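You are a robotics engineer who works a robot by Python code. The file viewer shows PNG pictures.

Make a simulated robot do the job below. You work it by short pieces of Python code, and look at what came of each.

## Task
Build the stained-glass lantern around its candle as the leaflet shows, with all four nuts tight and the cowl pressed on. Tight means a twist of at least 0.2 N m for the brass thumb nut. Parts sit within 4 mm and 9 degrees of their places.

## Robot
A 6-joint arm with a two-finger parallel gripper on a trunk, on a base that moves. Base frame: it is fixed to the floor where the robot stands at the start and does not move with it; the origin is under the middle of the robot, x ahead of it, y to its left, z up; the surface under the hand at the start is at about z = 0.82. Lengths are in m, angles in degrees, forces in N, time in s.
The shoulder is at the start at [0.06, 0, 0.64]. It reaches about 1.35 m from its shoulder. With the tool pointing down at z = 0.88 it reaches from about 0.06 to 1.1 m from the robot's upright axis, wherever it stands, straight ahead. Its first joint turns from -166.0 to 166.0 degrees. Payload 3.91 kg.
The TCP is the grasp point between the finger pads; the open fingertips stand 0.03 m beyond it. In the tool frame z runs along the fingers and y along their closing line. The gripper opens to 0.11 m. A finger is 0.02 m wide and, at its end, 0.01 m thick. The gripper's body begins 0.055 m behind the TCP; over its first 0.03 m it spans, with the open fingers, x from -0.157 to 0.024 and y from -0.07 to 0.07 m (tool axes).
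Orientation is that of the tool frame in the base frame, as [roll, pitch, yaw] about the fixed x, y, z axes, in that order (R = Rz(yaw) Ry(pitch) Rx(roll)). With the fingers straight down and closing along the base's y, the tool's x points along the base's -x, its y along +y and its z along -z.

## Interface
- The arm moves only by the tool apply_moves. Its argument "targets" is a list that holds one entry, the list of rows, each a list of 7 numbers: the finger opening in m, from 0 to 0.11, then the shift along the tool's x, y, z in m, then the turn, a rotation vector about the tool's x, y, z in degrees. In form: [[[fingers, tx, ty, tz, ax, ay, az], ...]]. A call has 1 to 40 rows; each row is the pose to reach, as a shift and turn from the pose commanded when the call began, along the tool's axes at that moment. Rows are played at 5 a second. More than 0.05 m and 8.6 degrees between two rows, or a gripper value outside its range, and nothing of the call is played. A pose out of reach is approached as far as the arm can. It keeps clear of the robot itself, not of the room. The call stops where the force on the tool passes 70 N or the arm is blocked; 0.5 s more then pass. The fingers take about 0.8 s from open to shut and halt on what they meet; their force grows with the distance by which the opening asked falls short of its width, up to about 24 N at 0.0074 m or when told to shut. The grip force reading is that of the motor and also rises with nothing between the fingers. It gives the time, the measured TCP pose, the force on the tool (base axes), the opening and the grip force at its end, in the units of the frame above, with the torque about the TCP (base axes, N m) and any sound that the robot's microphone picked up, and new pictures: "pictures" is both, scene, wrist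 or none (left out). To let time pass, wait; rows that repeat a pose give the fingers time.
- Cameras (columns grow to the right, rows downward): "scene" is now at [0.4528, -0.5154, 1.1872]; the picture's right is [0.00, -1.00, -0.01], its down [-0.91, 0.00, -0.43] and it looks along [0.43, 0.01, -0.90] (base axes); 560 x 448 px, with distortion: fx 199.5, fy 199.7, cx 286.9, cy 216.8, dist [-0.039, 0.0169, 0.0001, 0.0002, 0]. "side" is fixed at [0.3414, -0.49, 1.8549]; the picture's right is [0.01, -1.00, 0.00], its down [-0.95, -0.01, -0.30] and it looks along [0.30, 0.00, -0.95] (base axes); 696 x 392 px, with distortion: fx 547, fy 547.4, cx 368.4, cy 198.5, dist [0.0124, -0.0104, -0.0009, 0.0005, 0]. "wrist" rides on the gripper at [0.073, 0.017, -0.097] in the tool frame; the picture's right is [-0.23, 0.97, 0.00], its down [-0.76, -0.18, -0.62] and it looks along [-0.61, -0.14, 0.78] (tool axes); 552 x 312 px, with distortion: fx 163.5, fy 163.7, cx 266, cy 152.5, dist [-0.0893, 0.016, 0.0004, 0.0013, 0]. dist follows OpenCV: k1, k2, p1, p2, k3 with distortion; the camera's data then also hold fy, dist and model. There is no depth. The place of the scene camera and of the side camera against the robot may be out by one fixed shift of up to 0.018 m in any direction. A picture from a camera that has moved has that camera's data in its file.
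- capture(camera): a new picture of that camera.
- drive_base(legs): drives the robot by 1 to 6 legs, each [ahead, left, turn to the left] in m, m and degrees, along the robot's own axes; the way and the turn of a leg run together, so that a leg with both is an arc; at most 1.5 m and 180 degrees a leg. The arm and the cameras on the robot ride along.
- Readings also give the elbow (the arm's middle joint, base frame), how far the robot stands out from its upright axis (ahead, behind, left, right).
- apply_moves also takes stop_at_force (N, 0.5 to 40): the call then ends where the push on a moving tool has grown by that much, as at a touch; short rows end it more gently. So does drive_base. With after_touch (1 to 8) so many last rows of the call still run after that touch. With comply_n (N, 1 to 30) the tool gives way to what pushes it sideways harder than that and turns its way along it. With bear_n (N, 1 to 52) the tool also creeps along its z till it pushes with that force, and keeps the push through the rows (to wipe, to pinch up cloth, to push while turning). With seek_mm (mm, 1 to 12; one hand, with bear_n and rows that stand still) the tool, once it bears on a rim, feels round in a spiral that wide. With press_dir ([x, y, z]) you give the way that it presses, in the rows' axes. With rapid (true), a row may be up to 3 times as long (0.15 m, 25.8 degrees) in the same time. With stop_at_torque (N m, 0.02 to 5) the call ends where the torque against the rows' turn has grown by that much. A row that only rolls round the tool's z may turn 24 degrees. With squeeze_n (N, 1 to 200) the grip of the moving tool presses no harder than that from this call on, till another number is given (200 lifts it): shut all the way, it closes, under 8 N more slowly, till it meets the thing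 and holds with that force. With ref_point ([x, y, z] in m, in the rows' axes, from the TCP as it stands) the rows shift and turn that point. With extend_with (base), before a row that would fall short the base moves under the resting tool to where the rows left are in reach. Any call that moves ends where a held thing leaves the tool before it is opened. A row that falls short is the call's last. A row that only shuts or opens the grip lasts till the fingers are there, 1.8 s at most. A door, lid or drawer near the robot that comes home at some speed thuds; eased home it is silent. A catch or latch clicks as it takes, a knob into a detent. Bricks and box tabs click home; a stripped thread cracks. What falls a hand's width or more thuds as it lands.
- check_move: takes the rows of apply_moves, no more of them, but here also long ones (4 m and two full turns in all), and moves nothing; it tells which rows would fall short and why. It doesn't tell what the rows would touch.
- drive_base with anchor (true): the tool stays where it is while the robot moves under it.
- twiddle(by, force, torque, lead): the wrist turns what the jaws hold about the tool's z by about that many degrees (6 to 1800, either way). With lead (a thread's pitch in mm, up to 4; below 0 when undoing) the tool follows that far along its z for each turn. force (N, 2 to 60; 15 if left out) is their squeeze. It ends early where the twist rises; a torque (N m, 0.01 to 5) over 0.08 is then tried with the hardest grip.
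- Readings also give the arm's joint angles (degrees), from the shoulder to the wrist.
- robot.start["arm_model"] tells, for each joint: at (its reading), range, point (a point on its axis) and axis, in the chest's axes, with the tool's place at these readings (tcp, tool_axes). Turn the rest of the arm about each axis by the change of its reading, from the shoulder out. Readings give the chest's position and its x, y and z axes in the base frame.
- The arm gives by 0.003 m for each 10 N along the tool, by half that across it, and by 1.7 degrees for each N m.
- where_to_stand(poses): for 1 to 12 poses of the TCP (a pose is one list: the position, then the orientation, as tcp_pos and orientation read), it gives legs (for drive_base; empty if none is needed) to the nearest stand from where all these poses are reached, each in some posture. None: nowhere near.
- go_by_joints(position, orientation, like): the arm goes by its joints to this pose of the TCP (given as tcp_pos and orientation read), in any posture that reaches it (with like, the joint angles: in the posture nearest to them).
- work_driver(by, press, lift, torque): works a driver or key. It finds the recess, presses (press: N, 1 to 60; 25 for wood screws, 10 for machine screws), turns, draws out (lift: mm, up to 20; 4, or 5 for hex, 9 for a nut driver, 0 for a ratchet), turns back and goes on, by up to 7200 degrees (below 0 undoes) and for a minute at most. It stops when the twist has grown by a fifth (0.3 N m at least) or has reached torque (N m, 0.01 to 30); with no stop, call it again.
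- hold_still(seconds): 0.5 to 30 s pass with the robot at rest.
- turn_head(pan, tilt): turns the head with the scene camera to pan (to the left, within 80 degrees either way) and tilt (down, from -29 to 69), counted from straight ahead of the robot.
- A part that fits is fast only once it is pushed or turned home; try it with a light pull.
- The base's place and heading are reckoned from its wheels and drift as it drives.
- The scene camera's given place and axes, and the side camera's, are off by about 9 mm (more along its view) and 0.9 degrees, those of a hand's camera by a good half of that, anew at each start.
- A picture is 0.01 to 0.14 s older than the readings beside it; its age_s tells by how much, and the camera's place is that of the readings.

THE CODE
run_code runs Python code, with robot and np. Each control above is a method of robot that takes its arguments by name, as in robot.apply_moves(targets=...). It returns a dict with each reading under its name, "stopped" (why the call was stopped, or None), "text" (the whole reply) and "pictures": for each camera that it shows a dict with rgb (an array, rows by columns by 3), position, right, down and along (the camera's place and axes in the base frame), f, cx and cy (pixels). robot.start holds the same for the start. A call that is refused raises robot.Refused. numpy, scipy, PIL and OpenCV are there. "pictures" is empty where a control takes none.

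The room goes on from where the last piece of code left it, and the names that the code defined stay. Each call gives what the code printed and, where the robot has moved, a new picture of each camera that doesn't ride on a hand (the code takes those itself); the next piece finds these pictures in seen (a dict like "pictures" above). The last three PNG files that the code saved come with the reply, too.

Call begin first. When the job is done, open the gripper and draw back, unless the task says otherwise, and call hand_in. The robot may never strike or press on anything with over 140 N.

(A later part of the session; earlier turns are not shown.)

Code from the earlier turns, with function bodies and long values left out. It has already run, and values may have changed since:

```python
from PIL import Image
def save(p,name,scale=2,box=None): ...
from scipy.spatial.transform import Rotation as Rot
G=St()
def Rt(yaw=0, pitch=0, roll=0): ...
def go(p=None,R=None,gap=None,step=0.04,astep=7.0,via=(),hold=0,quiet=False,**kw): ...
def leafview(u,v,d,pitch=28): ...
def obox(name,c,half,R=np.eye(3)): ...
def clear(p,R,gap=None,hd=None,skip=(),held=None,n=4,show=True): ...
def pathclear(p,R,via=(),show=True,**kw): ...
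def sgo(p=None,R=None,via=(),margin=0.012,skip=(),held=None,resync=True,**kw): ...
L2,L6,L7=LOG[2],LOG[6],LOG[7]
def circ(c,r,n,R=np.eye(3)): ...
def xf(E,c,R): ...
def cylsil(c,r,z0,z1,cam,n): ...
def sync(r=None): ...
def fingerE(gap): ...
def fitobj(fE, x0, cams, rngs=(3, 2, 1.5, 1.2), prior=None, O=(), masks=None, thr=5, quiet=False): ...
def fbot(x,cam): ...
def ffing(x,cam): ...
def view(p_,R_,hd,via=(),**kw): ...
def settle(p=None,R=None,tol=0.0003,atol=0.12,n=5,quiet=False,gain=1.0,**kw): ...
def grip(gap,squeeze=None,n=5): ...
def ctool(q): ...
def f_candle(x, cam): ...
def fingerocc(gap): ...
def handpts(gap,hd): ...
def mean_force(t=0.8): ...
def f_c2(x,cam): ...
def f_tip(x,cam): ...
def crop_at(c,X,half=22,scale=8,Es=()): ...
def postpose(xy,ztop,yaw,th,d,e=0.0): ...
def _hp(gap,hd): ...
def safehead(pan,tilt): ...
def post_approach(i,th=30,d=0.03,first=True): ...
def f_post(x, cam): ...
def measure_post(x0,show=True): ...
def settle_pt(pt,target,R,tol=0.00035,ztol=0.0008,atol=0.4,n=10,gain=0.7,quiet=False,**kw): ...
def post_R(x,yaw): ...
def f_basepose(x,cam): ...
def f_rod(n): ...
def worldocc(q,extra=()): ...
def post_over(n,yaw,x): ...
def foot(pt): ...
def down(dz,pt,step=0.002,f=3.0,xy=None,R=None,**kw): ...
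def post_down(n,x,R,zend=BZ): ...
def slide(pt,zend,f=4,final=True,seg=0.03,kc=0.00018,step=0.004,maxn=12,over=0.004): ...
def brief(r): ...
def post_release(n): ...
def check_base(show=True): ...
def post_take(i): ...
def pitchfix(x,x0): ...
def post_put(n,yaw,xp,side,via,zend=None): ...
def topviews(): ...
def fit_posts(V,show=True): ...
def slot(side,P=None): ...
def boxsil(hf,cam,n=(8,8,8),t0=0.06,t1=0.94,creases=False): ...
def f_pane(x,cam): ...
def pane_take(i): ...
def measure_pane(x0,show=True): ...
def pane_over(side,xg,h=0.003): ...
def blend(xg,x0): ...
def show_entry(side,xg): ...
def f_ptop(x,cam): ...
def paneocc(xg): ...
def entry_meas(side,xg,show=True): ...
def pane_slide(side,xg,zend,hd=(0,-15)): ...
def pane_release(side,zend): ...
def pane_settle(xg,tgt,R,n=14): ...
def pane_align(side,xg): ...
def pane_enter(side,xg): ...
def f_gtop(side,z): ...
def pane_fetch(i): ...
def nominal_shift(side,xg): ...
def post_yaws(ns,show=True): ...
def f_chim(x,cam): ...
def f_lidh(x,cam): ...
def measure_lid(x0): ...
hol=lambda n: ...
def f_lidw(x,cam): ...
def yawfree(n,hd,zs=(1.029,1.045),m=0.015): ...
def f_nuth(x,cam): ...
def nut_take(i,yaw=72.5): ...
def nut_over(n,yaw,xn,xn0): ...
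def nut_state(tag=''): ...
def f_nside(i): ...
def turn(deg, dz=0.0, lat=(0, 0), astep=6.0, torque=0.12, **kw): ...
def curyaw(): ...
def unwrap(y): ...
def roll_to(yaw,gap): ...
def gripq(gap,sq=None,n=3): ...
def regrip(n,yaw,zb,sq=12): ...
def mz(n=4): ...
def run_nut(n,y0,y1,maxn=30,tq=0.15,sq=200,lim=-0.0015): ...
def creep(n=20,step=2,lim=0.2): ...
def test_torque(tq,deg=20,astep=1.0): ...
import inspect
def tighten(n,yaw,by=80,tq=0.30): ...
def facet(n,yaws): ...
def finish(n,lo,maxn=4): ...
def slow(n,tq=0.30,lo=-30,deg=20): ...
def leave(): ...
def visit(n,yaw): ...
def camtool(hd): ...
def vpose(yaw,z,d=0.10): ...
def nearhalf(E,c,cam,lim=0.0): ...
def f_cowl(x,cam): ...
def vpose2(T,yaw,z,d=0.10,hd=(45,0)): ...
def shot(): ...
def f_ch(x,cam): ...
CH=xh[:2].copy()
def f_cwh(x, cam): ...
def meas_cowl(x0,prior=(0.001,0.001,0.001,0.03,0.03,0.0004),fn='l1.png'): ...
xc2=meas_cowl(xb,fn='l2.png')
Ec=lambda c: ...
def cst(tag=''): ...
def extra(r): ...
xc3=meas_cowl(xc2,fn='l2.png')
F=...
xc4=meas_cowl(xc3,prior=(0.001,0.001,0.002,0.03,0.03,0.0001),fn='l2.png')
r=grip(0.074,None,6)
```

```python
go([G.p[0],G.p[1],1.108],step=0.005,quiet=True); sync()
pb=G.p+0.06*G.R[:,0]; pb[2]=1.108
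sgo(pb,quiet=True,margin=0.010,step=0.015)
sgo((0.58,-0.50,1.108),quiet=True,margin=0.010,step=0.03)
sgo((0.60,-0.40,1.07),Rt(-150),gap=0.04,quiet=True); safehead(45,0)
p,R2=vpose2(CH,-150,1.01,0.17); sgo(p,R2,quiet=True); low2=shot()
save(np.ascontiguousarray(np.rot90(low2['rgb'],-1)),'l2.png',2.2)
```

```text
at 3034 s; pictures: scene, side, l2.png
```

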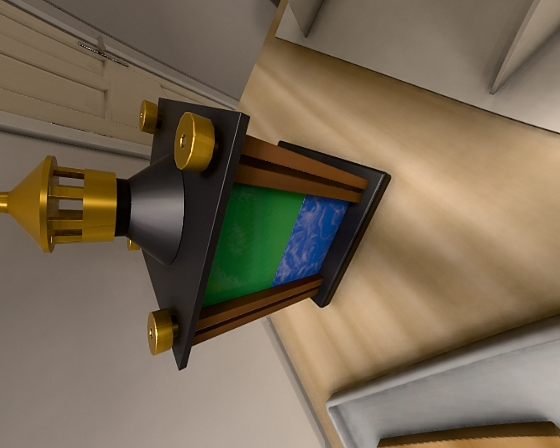

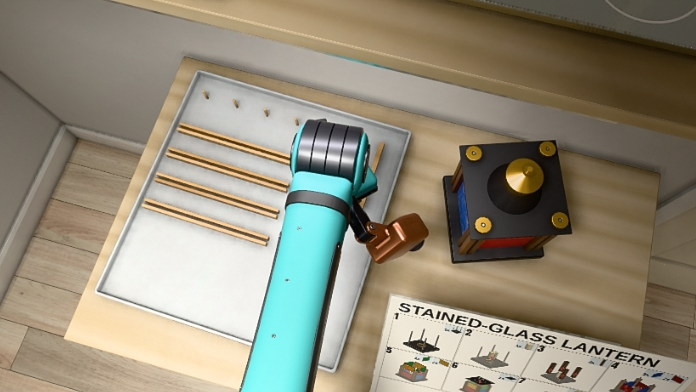

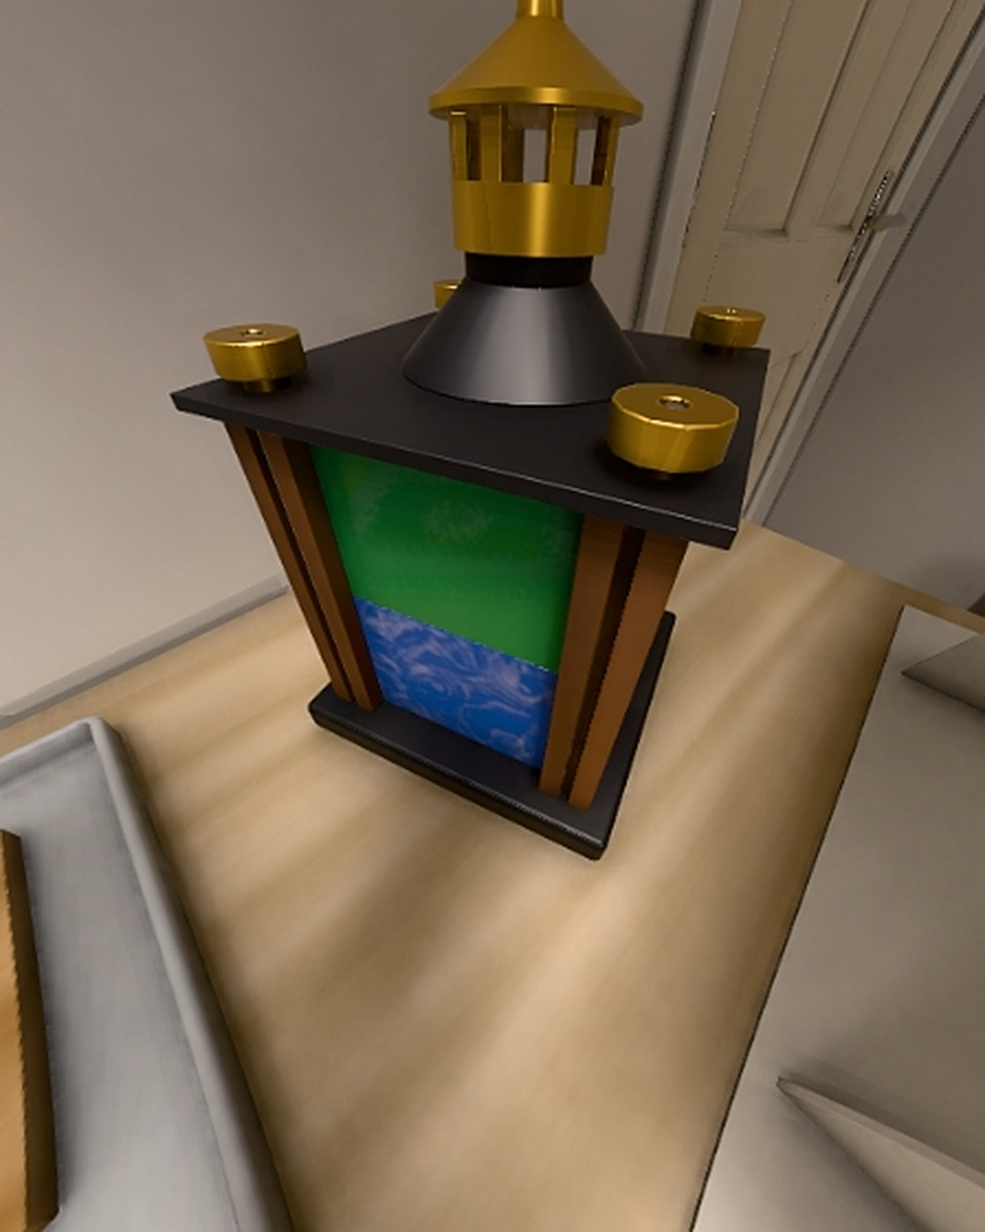

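```python
def f_cf(x,cam):
    Rr=Rot.from_rotvec([x[3],x[4],0]).as_matrix(); cl=Rr.T@(cam-x[:3]); z=np.zeros(2)
    E=np.vstack([nearhalf(circ([0,0,0],0.0235,40),z,cl,0.3),nearhalf(circ([0,0,0.0138],0.0235,40),z,cl,0.3),cylsil(z,0.0235,0.002,0.012,cl,6),nearhalf(circ([0,0,0.027],0.028,40),z,cl,0.2)])
    bad=E[:,2]>5; E=xf(E,x[:3],Rr); E[bad,:3]=cam+np.array([0,0,5]); return E
x,_=fitobj(f_cf,[*CH,1.0297,0,0],[low2],prior=[.0015,.0015,.002,.03,.03],rngs=(2,1.5,1.2)); print('offset mm',(x[:2]-CH)*1000,'depth',(x[2]-1.042)*1000,'tilt',np.degrees(x[3:]))
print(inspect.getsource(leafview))
import glob,os
print(sorted(glob.glob('*.png')))
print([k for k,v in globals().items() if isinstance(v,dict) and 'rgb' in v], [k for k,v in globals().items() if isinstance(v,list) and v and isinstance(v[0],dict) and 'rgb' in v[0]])
```

```text
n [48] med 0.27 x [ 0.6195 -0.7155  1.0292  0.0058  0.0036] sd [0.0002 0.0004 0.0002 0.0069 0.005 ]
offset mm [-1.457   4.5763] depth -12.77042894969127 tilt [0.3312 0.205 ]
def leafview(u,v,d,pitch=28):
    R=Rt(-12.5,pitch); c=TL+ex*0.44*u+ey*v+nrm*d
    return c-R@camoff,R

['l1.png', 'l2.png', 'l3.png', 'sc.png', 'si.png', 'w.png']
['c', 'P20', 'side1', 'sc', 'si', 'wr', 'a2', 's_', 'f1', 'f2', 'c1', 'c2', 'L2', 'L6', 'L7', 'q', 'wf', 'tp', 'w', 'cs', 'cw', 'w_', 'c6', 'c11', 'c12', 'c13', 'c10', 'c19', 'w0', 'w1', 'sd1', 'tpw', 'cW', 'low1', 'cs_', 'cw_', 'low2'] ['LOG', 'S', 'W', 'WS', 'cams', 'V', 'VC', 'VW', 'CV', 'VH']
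at 3034 s; pictures: none, as the robot has not moved
```

```python
save(np.hstack([L6['rgb'],L7['rgb']]),'l1.png',1.6)
sgo(G.p+[0,0.02,0.09],quiet=True)
best=[]
for hd in ((45,0),(-45,0)):
    for yaw in range(-200,141,10):
        for d in (0.12,0.16):
            p,R2=vpose2(CH,yaw,1.10,d,hd); cam=p+R2@camtool(hd)[0]; az=np.degrees(np.arctan2(*(cam[:2]-CH)[::-1]))%360
            if 130<az<300:
                oo=clear(p,R2,gap=0.04,hd=hd,show=False)
                if oo[0][0]>0.02: print(hd,yaw,d,p.round(3),'az %.0f'%az,oo[:1])
```

```text
(45, 0) -130 0.12 [ 0.53  -0.502  1.1  ] az 138 [(0.0541, 'wrist', 'lamp')]
(45, 0) -130 0.16 [ 0.501 -0.475  1.1  ] az 138 [(0.046, 'head', 'easel')]
(45, 0) -30 0.12 [ 0.421 -0.847  1.1  ] az 238 [(0.0292, 'fingers', 'easel')]
(45, 0) -20 0.12 [ 0.447 -0.88   1.1  ] az 248 [(0.0663, 'fingers', 'easel')]
(45, 0) -20 0.16 [ 0.432 -0.917  1.1  ] az 248 [(0.0598, 'fingers', 'easel')]
(45, 0) -10 0.12 [ 0.477 -0.908  1.1  ] az 258 [(0.1011, 'wcam', 'easel')]
(45, 0) -10 0.16 [ 0.469 -0.947  1.1  ] az 258 [(0.1013, 'wcam', 'easel')]
(45, 0) 0 0.12 [ 0.512 -0.93   1.1  ] az 268 [(0.0848, 'head', 'switch')]
(45, 0) 0 0.16 [ 0.51 -0.97  1.1 ] az 268 [(0.0759, 'head', 'switch')]
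(45, 0) 10 0.12 [ 0.55  -0.946  1.1  ] az 278 [(0.0514, 'head', 'switch')]
(45, 0) 10 0.16 [ 0.555 -0.985  1.1  ] az 278 [(0.0359, 'head', 'switch')]
(45, 0) 20 0.12 [ 0.59  -0.955  1.1  ] az 288 [(0.0222, 'head', 'switch')]
(-45, 0) 110 0.12 [ 0.45  -0.898  1.1  ] az 202 [(0.0534, 'fingers', 'easel')]
(-45, 0) 110 0.16 [ 0.413 -0.913  1.1  ] az 202 [(0.0207, 'fingers', 'easel')]
(-45, 0) 120 0.12 [ 0.484 -0.925  1.1  ] az 212 [(0.0807, 'head', 'easel')]
(-45, 0) 120 0.16 [ 0.45  -0.946  1.1  ] az 212 [(0.0577, 'head', 'easel')]
(-45, 0) 130 0.12 [ 0.522 -0.946  1.1  ] az 222 [(0.0919, 'upper', 'table')]
(-45, 0) 130 0.16 [ 0.492 -0.973  1.1  ] az 222 [(0.0776, 'head', 'easel')]
(-45, 0) 140 0.12 [ 0.562 -0.96   1.1  ] az 232 [(0.0715, 'upper', 'table')]
(-45, 0) 140 0.16 [ 0.538 -0.991  1.1  ] az 232 [(0.0705, 'upper', 'table')]
at 3035 s; pictures: scene, side, l1.png
```

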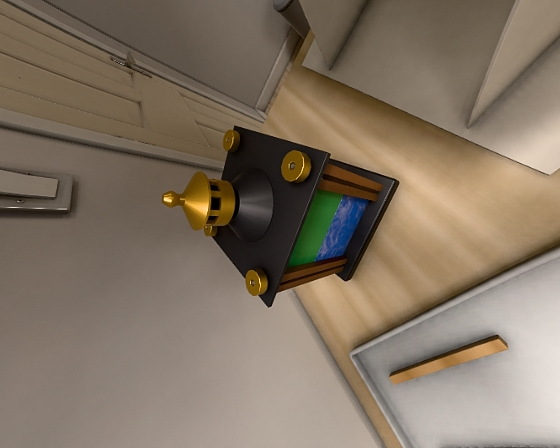

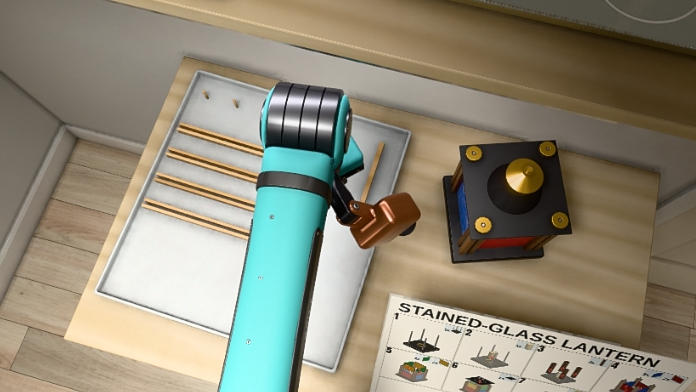

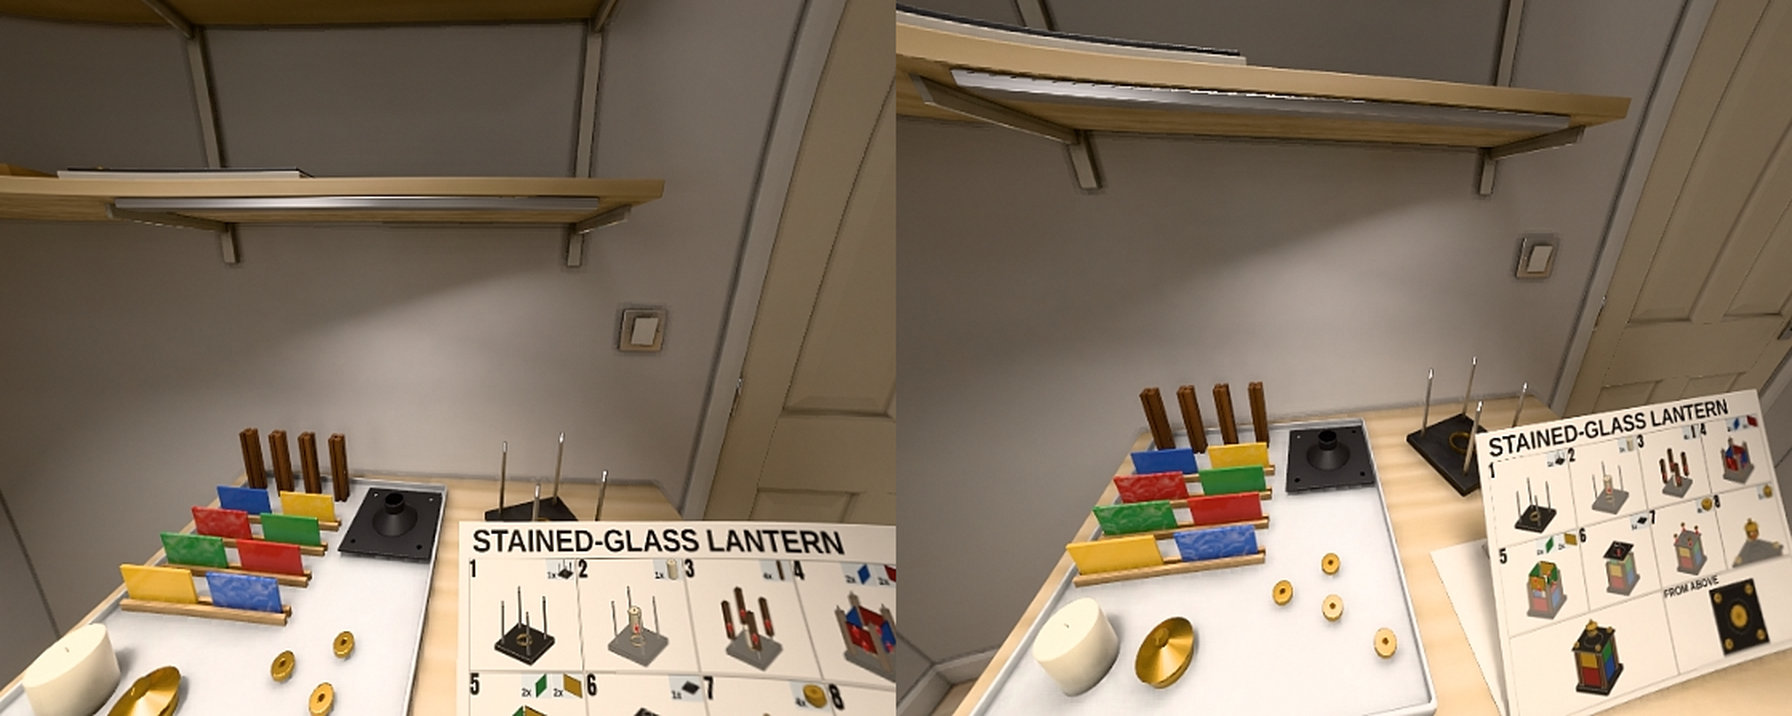

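```python
R1=Rt(-20); sgo((0.58,-0.46,1.10),R1,quiet=True)
p,R2=vpose2(CH,-28,1.03,0.19)
via=[(np.array([0.53,-0.56,1.115]),R1),(np.array([0.515,-0.72,1.115]),R1),(np.array([0.48,-0.88,1.115]),R1),(np.array([p[0],p[1],1.115]),R2)]
print(p); print(pathclear(p,R2,via,show=False)[:5])
```

```text
[ 0.3911 -0.9148  1.03  ]
[(0.0037, 'body', 'easel'), (0.0166, 'fingers', 'easel'), (0.0186, 'wrist', 'lamp'), (0.0227, 'forearm', 'lamp'), (0.0279, 'wrist', 'brk0')]
at 3039 s; pictures: scene, side
```

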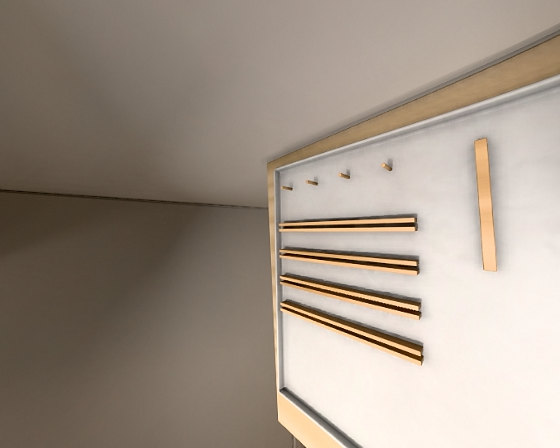

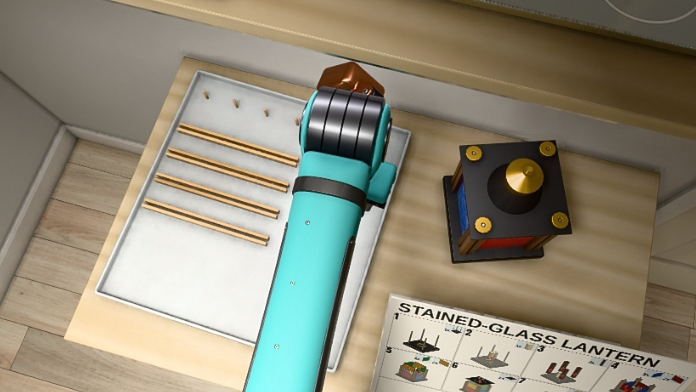

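```python
p,R2=vpose2(CH,-24,1.06,0.20)
via=[(np.array([0.535,-0.56,1.108]),R1),(np.array([0.52,-0.72,1.112]),R1),(np.array([0.48,-0.88,1.112]),R1),(np.array([p[0],p[1],1.112]),R2)]
print(p); o_=pathclear(p,R2,via,show=False)[:5]; print(o_)
if o_[0][0]>0.018:
    sgo(p,R2,via=via,quiet=True,margin=0.018,step=0.03); low3=shot()
    save(np.ascontiguousarray(np.rot90(low3['rgb'],-1)),'l2.png',2.2)
    x,_=fitobj(f_cf,[*CH,1.0297,0,0],[low2,low3],prior=[.0015,.0015,.002,.03,.03],rngs=(2,1.5,1.2)); print('offset mm',(x[:2]-CH)*1000,'depth',(x[2]-1.042)*1000,'tilt',np.degrees(x[3:]))
```

```text
[ 0.4008 -0.9393  1.06  ]
[(0.0207, 'wrist', 'lamp'), (0.0241, 'forearm', 'lamp'), (0.0284, 'wrist', 'brk0'), (0.0333, 'wrist', 'shelf'), (0.0352, 'forearm', 'shelf')]
n [36, 57] med 0.39 x [ 0.6207 -0.7205  1.0293 -0.011   0.0173] sd [0.0001 0.0002 0.0001 0.0029 0.004 ]
offset mm [-0.2827 -0.4378] depth -12.70636513126866 tilt [-0.6313  0.9895]
at 3045 s; pictures: scene, side, l2.png
```

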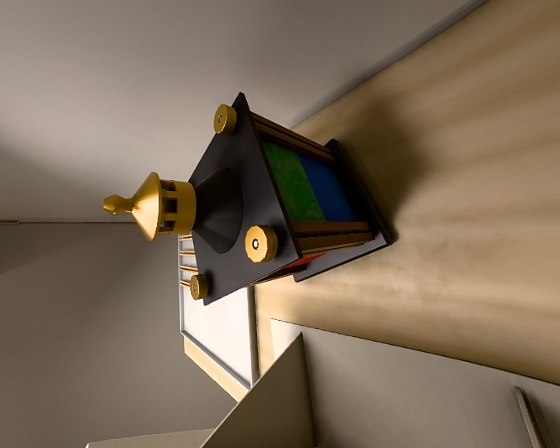

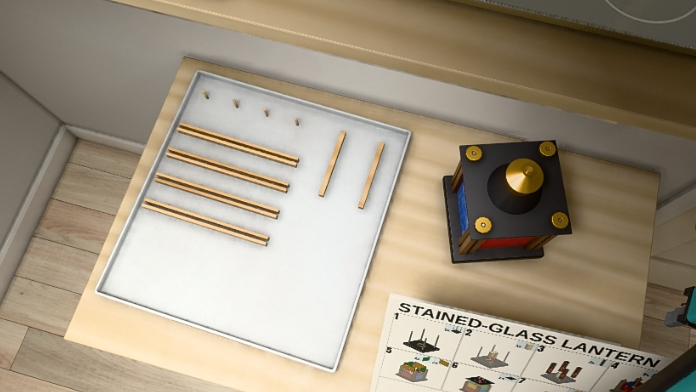

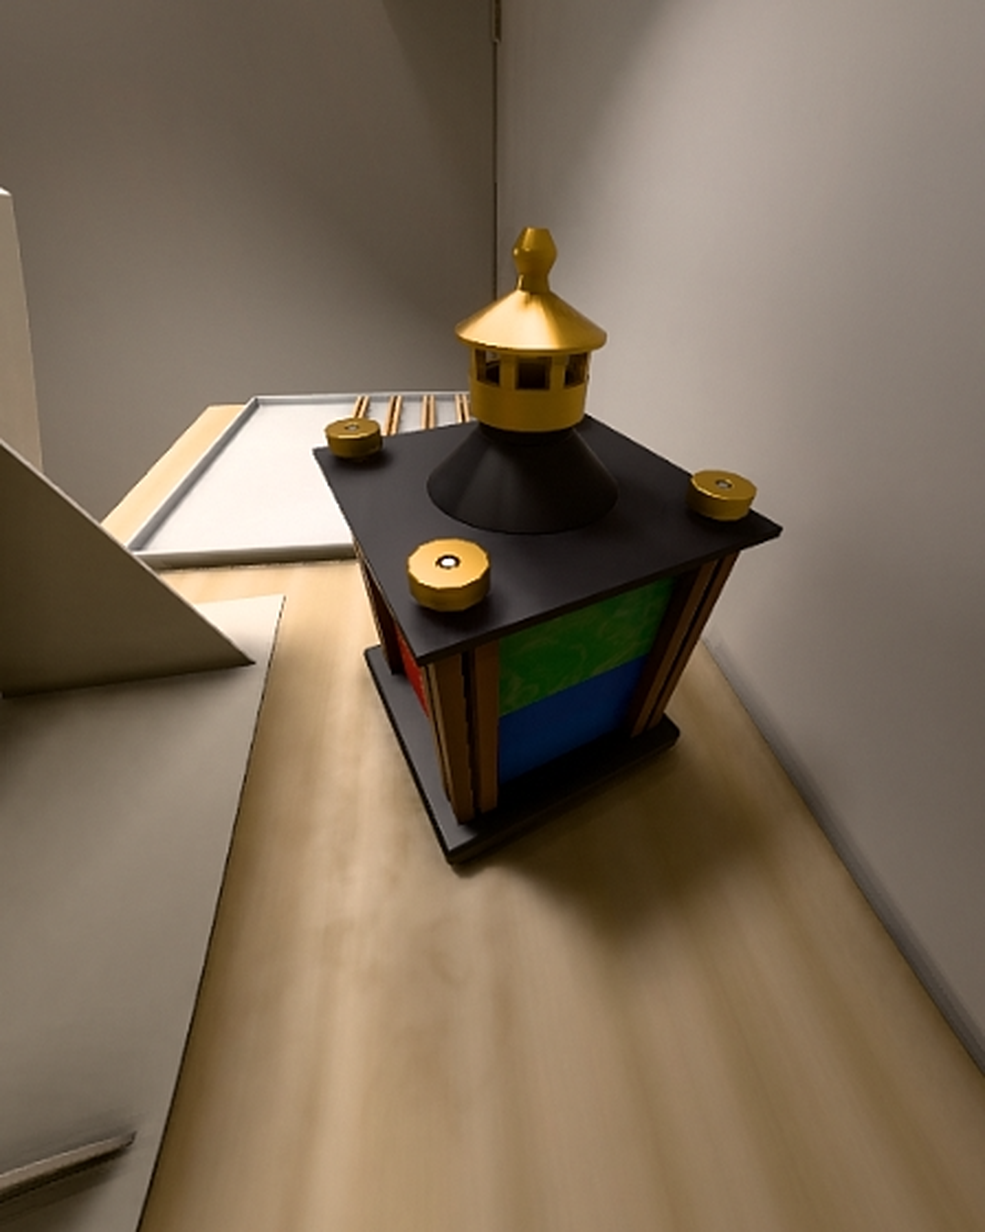

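```python
sgo((0.58,-0.46,1.10),R1,via=via[::-1],quiet=True,margin=0.018,step=0.03)
sgo((0.38,-0.20,1.12),R1,gap=0.10,quiet=True,margin=0.018)
r=robot.hold_still(seconds=2); G.last=r; print(r['text'])
q=robot.capture(camera='side')['pictures']['side']
save(np.hstack([np.array(Image.fromarray(q['rgb']).crop((400,110,640,350)).resize((720,720),Image.LANCZOS))]),'l1.png',1)
```

```text
clock: 3055.5
tcp_pos: [0.3792, -0.2019, 1.1224]
orientation: [-179.9, -0.1, 159.9]
wrist_force: [-0.2, -0.7, 0.7]
mean force: [-0.03, -0.03, -0.02]
moment: [0.0, 0.01, 0.0]
finger_gap: 0.1002
grasp_force: 0.1
joint angles: [-36.1, -19.5, 0.0, 102.3, -0.1, 97.3, 41.5]
elbow: [-0.1216, -0.3984, 1.2144]
robot x, y, heading: [-0.0381, -0.3304, -14.9]
stands out: [0.505, 0.305, 0.305, 0.305]
chest position: [0.0225, -0.3402, 0.6397]
chest axes: [[0.9676, -0.2524, -0.0013], [0.2524, 0.9676, -0.0002], [0.0013, -0.0001, 1.0]]
head pan, tilt: [44.9, 0.0]
at 3056 s; pictures: scene, side, l1.png
```

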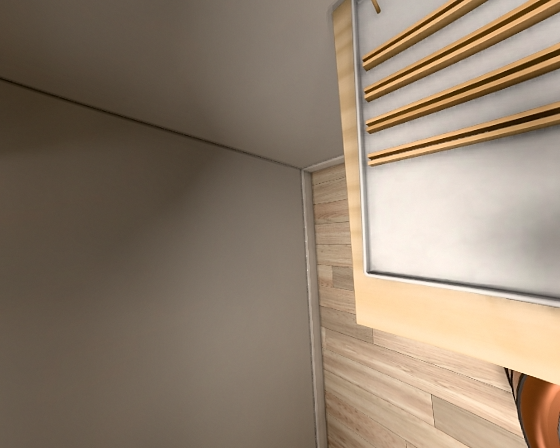

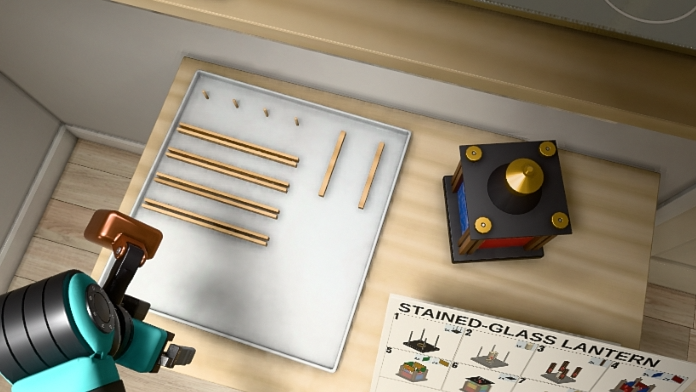

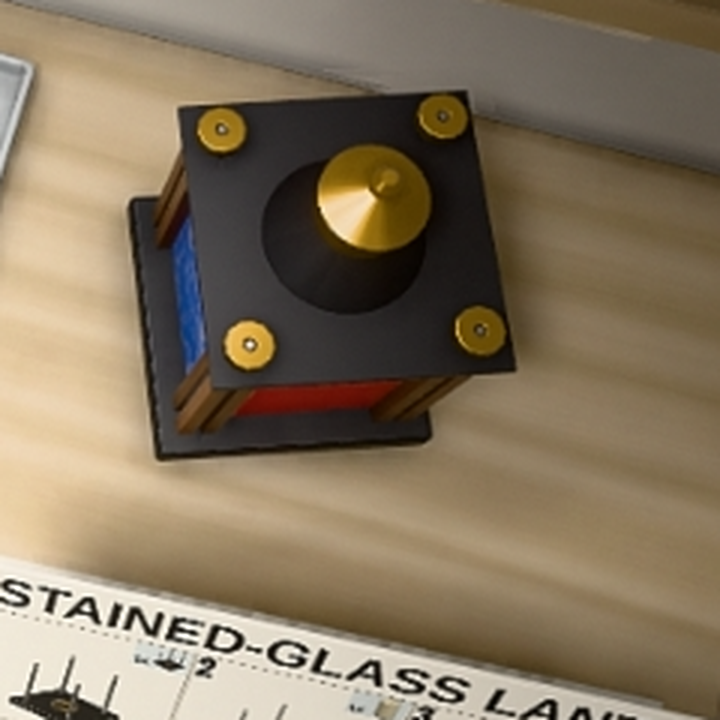

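Request:
hand_in()

```text
Handed in.
```

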